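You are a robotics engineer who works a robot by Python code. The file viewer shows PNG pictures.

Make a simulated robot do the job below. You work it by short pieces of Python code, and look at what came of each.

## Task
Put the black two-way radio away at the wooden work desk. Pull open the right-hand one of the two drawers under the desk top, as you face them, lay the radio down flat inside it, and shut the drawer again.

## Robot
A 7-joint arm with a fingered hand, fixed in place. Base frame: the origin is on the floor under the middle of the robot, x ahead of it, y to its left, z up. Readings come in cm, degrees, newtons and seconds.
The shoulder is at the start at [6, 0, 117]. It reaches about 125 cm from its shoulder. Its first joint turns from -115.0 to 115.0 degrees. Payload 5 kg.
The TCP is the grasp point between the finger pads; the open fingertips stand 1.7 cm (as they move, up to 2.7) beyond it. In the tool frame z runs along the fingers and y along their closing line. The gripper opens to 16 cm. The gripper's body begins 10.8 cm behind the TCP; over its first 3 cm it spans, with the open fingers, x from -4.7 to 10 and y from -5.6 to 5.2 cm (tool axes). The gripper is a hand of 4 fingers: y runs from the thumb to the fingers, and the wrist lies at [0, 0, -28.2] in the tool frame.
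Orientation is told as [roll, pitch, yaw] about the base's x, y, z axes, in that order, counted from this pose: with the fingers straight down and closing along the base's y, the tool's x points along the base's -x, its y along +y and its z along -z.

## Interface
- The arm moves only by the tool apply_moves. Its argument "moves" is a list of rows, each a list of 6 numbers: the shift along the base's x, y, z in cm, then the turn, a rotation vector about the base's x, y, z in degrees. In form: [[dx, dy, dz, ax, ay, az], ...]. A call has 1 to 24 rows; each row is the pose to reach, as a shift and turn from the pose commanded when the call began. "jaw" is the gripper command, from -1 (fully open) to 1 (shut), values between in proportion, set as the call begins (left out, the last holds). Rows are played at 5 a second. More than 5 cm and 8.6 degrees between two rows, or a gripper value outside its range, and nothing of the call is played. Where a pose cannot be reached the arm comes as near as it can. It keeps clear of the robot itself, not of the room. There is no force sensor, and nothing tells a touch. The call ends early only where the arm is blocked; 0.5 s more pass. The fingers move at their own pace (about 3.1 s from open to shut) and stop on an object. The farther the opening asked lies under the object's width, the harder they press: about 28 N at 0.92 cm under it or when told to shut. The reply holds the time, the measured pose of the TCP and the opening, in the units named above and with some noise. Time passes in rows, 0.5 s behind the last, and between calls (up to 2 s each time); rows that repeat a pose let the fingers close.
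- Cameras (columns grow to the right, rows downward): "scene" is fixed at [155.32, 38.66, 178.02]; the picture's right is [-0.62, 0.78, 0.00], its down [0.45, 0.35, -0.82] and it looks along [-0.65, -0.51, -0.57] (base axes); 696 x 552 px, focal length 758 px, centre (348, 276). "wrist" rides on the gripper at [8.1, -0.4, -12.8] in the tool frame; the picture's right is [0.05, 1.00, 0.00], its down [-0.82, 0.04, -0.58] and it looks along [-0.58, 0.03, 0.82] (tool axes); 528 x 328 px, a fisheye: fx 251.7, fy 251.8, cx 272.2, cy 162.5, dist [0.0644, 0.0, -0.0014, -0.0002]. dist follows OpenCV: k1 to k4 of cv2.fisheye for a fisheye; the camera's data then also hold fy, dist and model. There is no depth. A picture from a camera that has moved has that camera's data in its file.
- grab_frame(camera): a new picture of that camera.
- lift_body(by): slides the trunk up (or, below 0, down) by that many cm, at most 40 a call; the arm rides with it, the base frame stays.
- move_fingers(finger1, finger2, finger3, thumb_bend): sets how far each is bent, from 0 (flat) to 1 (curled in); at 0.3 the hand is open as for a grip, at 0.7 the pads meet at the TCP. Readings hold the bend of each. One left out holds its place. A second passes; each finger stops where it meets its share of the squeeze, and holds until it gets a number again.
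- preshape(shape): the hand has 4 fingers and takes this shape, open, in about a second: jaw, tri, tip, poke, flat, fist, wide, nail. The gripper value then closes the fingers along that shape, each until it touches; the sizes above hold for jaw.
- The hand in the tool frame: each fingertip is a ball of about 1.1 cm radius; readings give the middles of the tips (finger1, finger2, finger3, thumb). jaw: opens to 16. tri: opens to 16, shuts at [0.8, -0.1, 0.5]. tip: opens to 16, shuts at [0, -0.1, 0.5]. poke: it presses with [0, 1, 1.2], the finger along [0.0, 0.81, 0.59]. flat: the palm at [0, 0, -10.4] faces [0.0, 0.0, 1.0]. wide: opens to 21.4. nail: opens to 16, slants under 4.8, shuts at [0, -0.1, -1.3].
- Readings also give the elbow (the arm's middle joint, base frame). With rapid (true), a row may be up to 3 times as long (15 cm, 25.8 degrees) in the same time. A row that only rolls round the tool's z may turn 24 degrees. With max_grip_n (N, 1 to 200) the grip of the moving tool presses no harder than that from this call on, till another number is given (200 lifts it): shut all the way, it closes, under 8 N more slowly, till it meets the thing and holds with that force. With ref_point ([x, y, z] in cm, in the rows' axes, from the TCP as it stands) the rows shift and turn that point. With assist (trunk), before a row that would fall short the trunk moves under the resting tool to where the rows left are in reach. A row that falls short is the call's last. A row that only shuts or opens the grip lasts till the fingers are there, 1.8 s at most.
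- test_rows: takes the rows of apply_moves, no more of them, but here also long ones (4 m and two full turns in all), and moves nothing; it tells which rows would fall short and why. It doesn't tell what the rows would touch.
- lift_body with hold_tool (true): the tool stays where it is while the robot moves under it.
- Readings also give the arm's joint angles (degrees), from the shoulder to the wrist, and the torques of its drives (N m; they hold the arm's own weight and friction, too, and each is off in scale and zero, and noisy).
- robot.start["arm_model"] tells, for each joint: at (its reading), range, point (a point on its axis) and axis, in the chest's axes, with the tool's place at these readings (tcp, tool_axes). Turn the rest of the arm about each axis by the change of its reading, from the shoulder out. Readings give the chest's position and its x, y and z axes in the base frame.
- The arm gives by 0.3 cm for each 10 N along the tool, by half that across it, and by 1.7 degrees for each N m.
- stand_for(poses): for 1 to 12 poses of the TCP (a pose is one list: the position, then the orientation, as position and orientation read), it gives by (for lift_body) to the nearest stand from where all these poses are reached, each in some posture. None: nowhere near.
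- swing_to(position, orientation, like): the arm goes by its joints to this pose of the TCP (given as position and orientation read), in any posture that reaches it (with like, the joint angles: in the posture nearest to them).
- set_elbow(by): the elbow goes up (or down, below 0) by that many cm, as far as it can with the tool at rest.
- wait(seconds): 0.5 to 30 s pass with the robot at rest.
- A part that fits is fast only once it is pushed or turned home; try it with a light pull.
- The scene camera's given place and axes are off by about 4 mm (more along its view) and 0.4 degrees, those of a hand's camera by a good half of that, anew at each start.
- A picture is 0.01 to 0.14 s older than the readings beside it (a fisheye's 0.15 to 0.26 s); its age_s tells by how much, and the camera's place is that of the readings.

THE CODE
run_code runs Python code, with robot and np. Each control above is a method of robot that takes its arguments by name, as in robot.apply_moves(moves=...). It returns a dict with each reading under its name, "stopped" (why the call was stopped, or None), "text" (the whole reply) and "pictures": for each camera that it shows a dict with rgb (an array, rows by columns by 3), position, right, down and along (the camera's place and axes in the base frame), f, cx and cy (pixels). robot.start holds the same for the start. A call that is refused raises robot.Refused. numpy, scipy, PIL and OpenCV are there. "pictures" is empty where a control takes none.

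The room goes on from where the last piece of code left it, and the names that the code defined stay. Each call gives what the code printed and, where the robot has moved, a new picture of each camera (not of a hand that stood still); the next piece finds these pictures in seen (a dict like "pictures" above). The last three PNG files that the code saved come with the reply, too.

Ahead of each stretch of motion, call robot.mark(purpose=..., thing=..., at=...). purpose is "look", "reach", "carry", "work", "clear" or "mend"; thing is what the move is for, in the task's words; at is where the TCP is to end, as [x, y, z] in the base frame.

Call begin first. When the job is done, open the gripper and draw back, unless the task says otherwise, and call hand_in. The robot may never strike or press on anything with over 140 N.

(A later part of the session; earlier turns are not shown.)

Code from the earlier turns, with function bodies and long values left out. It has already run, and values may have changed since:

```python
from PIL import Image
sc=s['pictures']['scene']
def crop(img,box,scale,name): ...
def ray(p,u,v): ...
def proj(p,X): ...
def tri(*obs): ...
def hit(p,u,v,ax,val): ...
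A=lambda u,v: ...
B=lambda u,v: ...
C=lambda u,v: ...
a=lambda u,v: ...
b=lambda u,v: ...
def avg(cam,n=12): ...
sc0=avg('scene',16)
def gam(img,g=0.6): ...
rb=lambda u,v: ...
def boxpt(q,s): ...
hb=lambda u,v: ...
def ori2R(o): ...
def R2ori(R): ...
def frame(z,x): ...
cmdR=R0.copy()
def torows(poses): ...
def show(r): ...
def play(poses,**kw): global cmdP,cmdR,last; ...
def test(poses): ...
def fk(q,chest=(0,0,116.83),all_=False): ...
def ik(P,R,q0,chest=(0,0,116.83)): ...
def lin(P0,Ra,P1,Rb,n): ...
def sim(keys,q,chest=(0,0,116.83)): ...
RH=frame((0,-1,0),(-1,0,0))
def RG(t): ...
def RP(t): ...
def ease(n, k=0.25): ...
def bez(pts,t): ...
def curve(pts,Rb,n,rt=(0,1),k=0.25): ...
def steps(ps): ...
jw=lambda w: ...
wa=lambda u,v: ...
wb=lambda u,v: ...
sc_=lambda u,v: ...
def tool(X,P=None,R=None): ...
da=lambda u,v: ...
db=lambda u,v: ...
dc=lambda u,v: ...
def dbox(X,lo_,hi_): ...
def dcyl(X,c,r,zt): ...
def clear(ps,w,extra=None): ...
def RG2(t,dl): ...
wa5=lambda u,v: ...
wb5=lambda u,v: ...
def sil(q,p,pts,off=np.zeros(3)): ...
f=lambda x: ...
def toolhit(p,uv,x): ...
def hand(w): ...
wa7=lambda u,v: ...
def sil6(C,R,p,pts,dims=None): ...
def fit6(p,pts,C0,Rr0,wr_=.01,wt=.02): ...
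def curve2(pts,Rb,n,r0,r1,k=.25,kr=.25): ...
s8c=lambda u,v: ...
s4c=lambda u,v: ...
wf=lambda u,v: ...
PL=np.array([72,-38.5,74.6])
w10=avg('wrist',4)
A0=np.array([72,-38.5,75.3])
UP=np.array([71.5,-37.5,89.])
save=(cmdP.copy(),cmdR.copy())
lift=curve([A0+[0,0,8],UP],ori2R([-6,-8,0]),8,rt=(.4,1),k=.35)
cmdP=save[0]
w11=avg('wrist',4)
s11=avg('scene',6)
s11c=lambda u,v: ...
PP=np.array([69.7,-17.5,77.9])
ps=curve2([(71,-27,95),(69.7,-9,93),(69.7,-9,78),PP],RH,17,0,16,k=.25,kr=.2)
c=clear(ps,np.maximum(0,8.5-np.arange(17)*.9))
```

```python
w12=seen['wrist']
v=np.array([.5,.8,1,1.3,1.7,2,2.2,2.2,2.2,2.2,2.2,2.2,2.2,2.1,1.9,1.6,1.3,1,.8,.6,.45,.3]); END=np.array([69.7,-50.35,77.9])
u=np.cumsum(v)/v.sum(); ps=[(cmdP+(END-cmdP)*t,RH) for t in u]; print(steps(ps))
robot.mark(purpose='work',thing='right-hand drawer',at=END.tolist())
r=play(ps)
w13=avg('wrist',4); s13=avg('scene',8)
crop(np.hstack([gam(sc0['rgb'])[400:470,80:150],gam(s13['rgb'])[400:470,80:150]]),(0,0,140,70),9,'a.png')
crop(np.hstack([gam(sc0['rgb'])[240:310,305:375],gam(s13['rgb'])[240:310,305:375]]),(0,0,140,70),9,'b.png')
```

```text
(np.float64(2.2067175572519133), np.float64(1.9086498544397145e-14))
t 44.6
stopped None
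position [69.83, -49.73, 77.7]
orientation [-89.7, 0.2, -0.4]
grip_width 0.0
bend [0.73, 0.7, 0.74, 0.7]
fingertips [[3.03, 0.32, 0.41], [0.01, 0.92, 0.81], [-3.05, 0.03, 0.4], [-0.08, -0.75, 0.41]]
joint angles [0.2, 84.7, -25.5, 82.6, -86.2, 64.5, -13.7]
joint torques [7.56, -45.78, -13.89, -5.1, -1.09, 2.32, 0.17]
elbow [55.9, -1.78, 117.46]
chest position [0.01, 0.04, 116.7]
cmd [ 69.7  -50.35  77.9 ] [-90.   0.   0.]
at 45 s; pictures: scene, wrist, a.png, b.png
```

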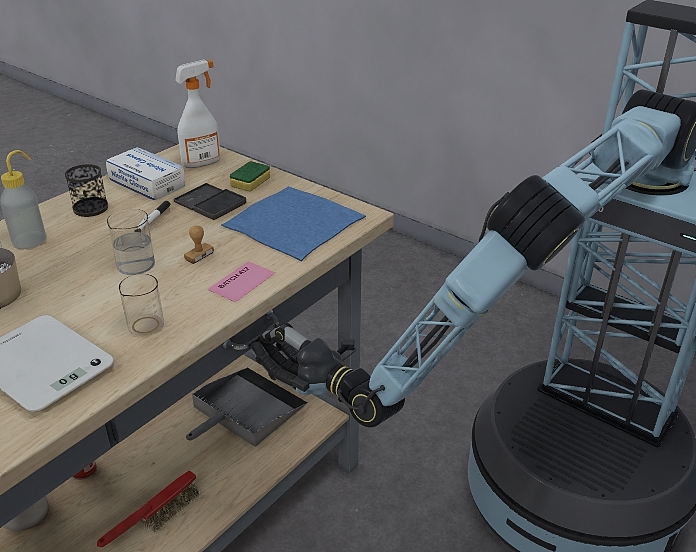

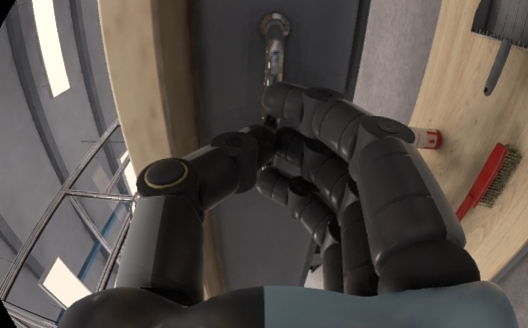

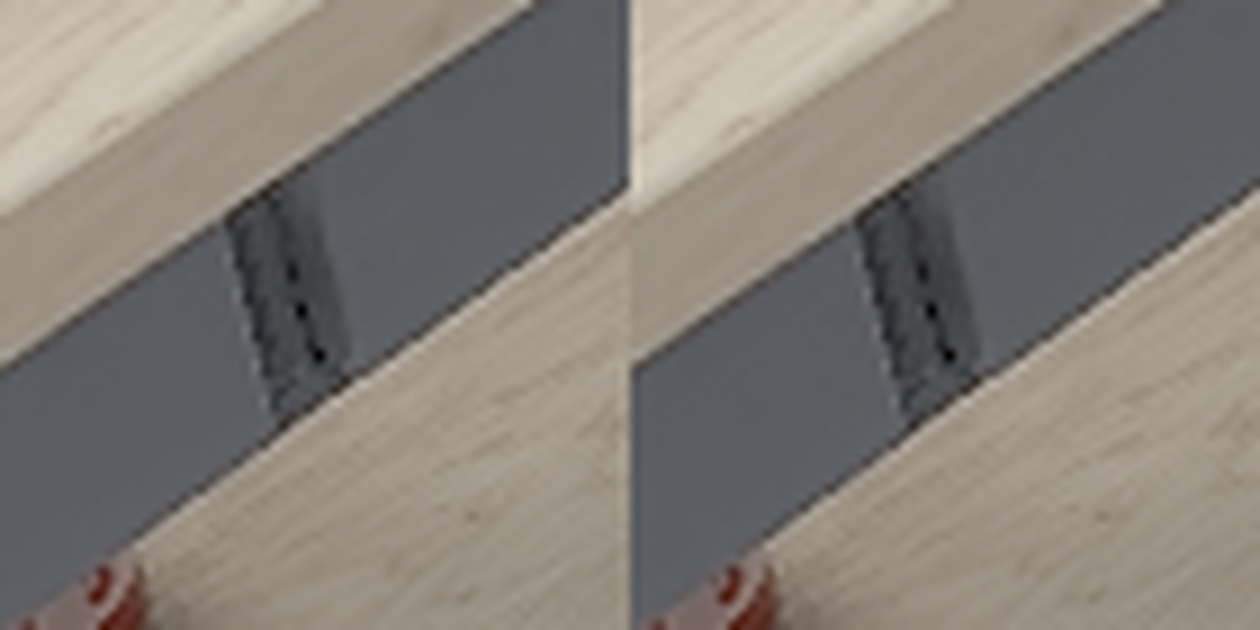

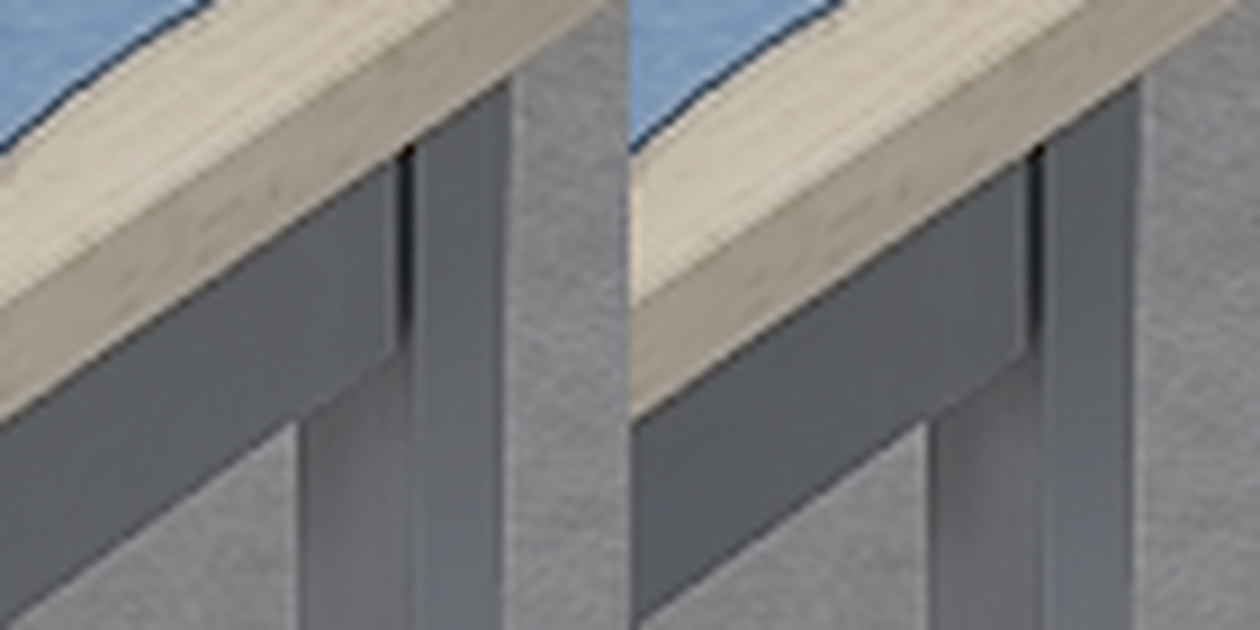

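```python
OUT=np.array([68.5,-28,84.])
ps=curve([(69.7,-38,77.9),OUT],RH,11,k=.3); print(steps(ps))
robot.mark(purpose='clear',thing='right-hand drawer',at=OUT.tolist())
r=play(ps,jaw=-1)
s14=avg('scene',12)
d=np.abs(s14['rgb']-sc0['rgb']).max(2)
Image.fromarray(np.clip(d*6,0,255).astype(np.uint8)).resize((1044,828)).save('a.png')
```

```text
(np.float64(3.0418207552720316), np.float64(0.0))
t 47.3
stopped None
position [68.48, -27.88, 84.06]
orientation [-90.0, 0.0, 0.1]
grip_width 16.0
bend [0.3, 0.3, 0.3, 0.28]
fingertips [[3.01, 9.01, 0.68], [-0.02, 9.02, 0.68], [-2.97, 9.01, 0.71], [0.08, -9.29, 0.33]]
joint angles [-15.3, 73.6, -18.6, 96.8, -76.8, 74.5, -13.8]
joint torques [0.41, -42.25, -5.7, -3.56, -0.49, 2.43, 0.24]
elbow [53.6, 11.74, 126.49]
chest position [-0.03, 0.03, 116.36]
cmd [ 68.5 -28.   84. ] [-90.   0.   0.]
at 47 s; pictures: scene, wrist, a.png
```

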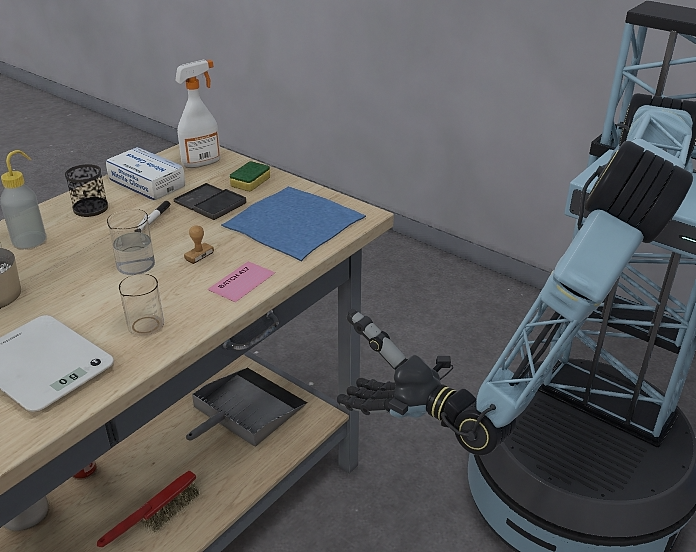

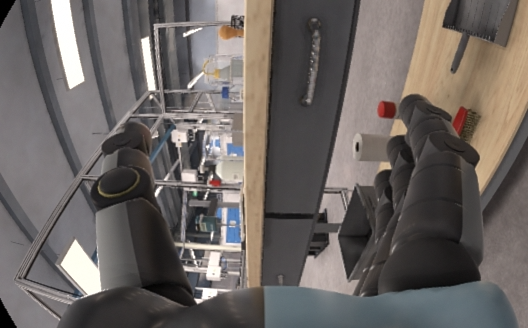

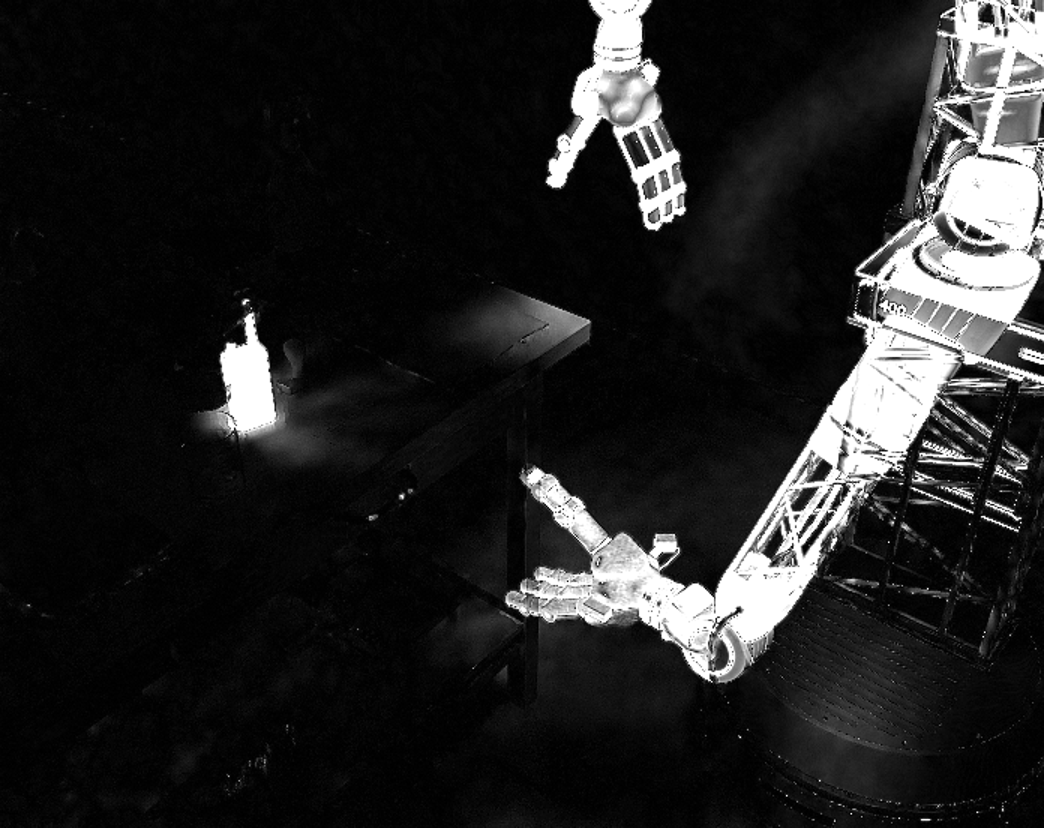

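Request:
hand_in()

```text
Handed in.
```

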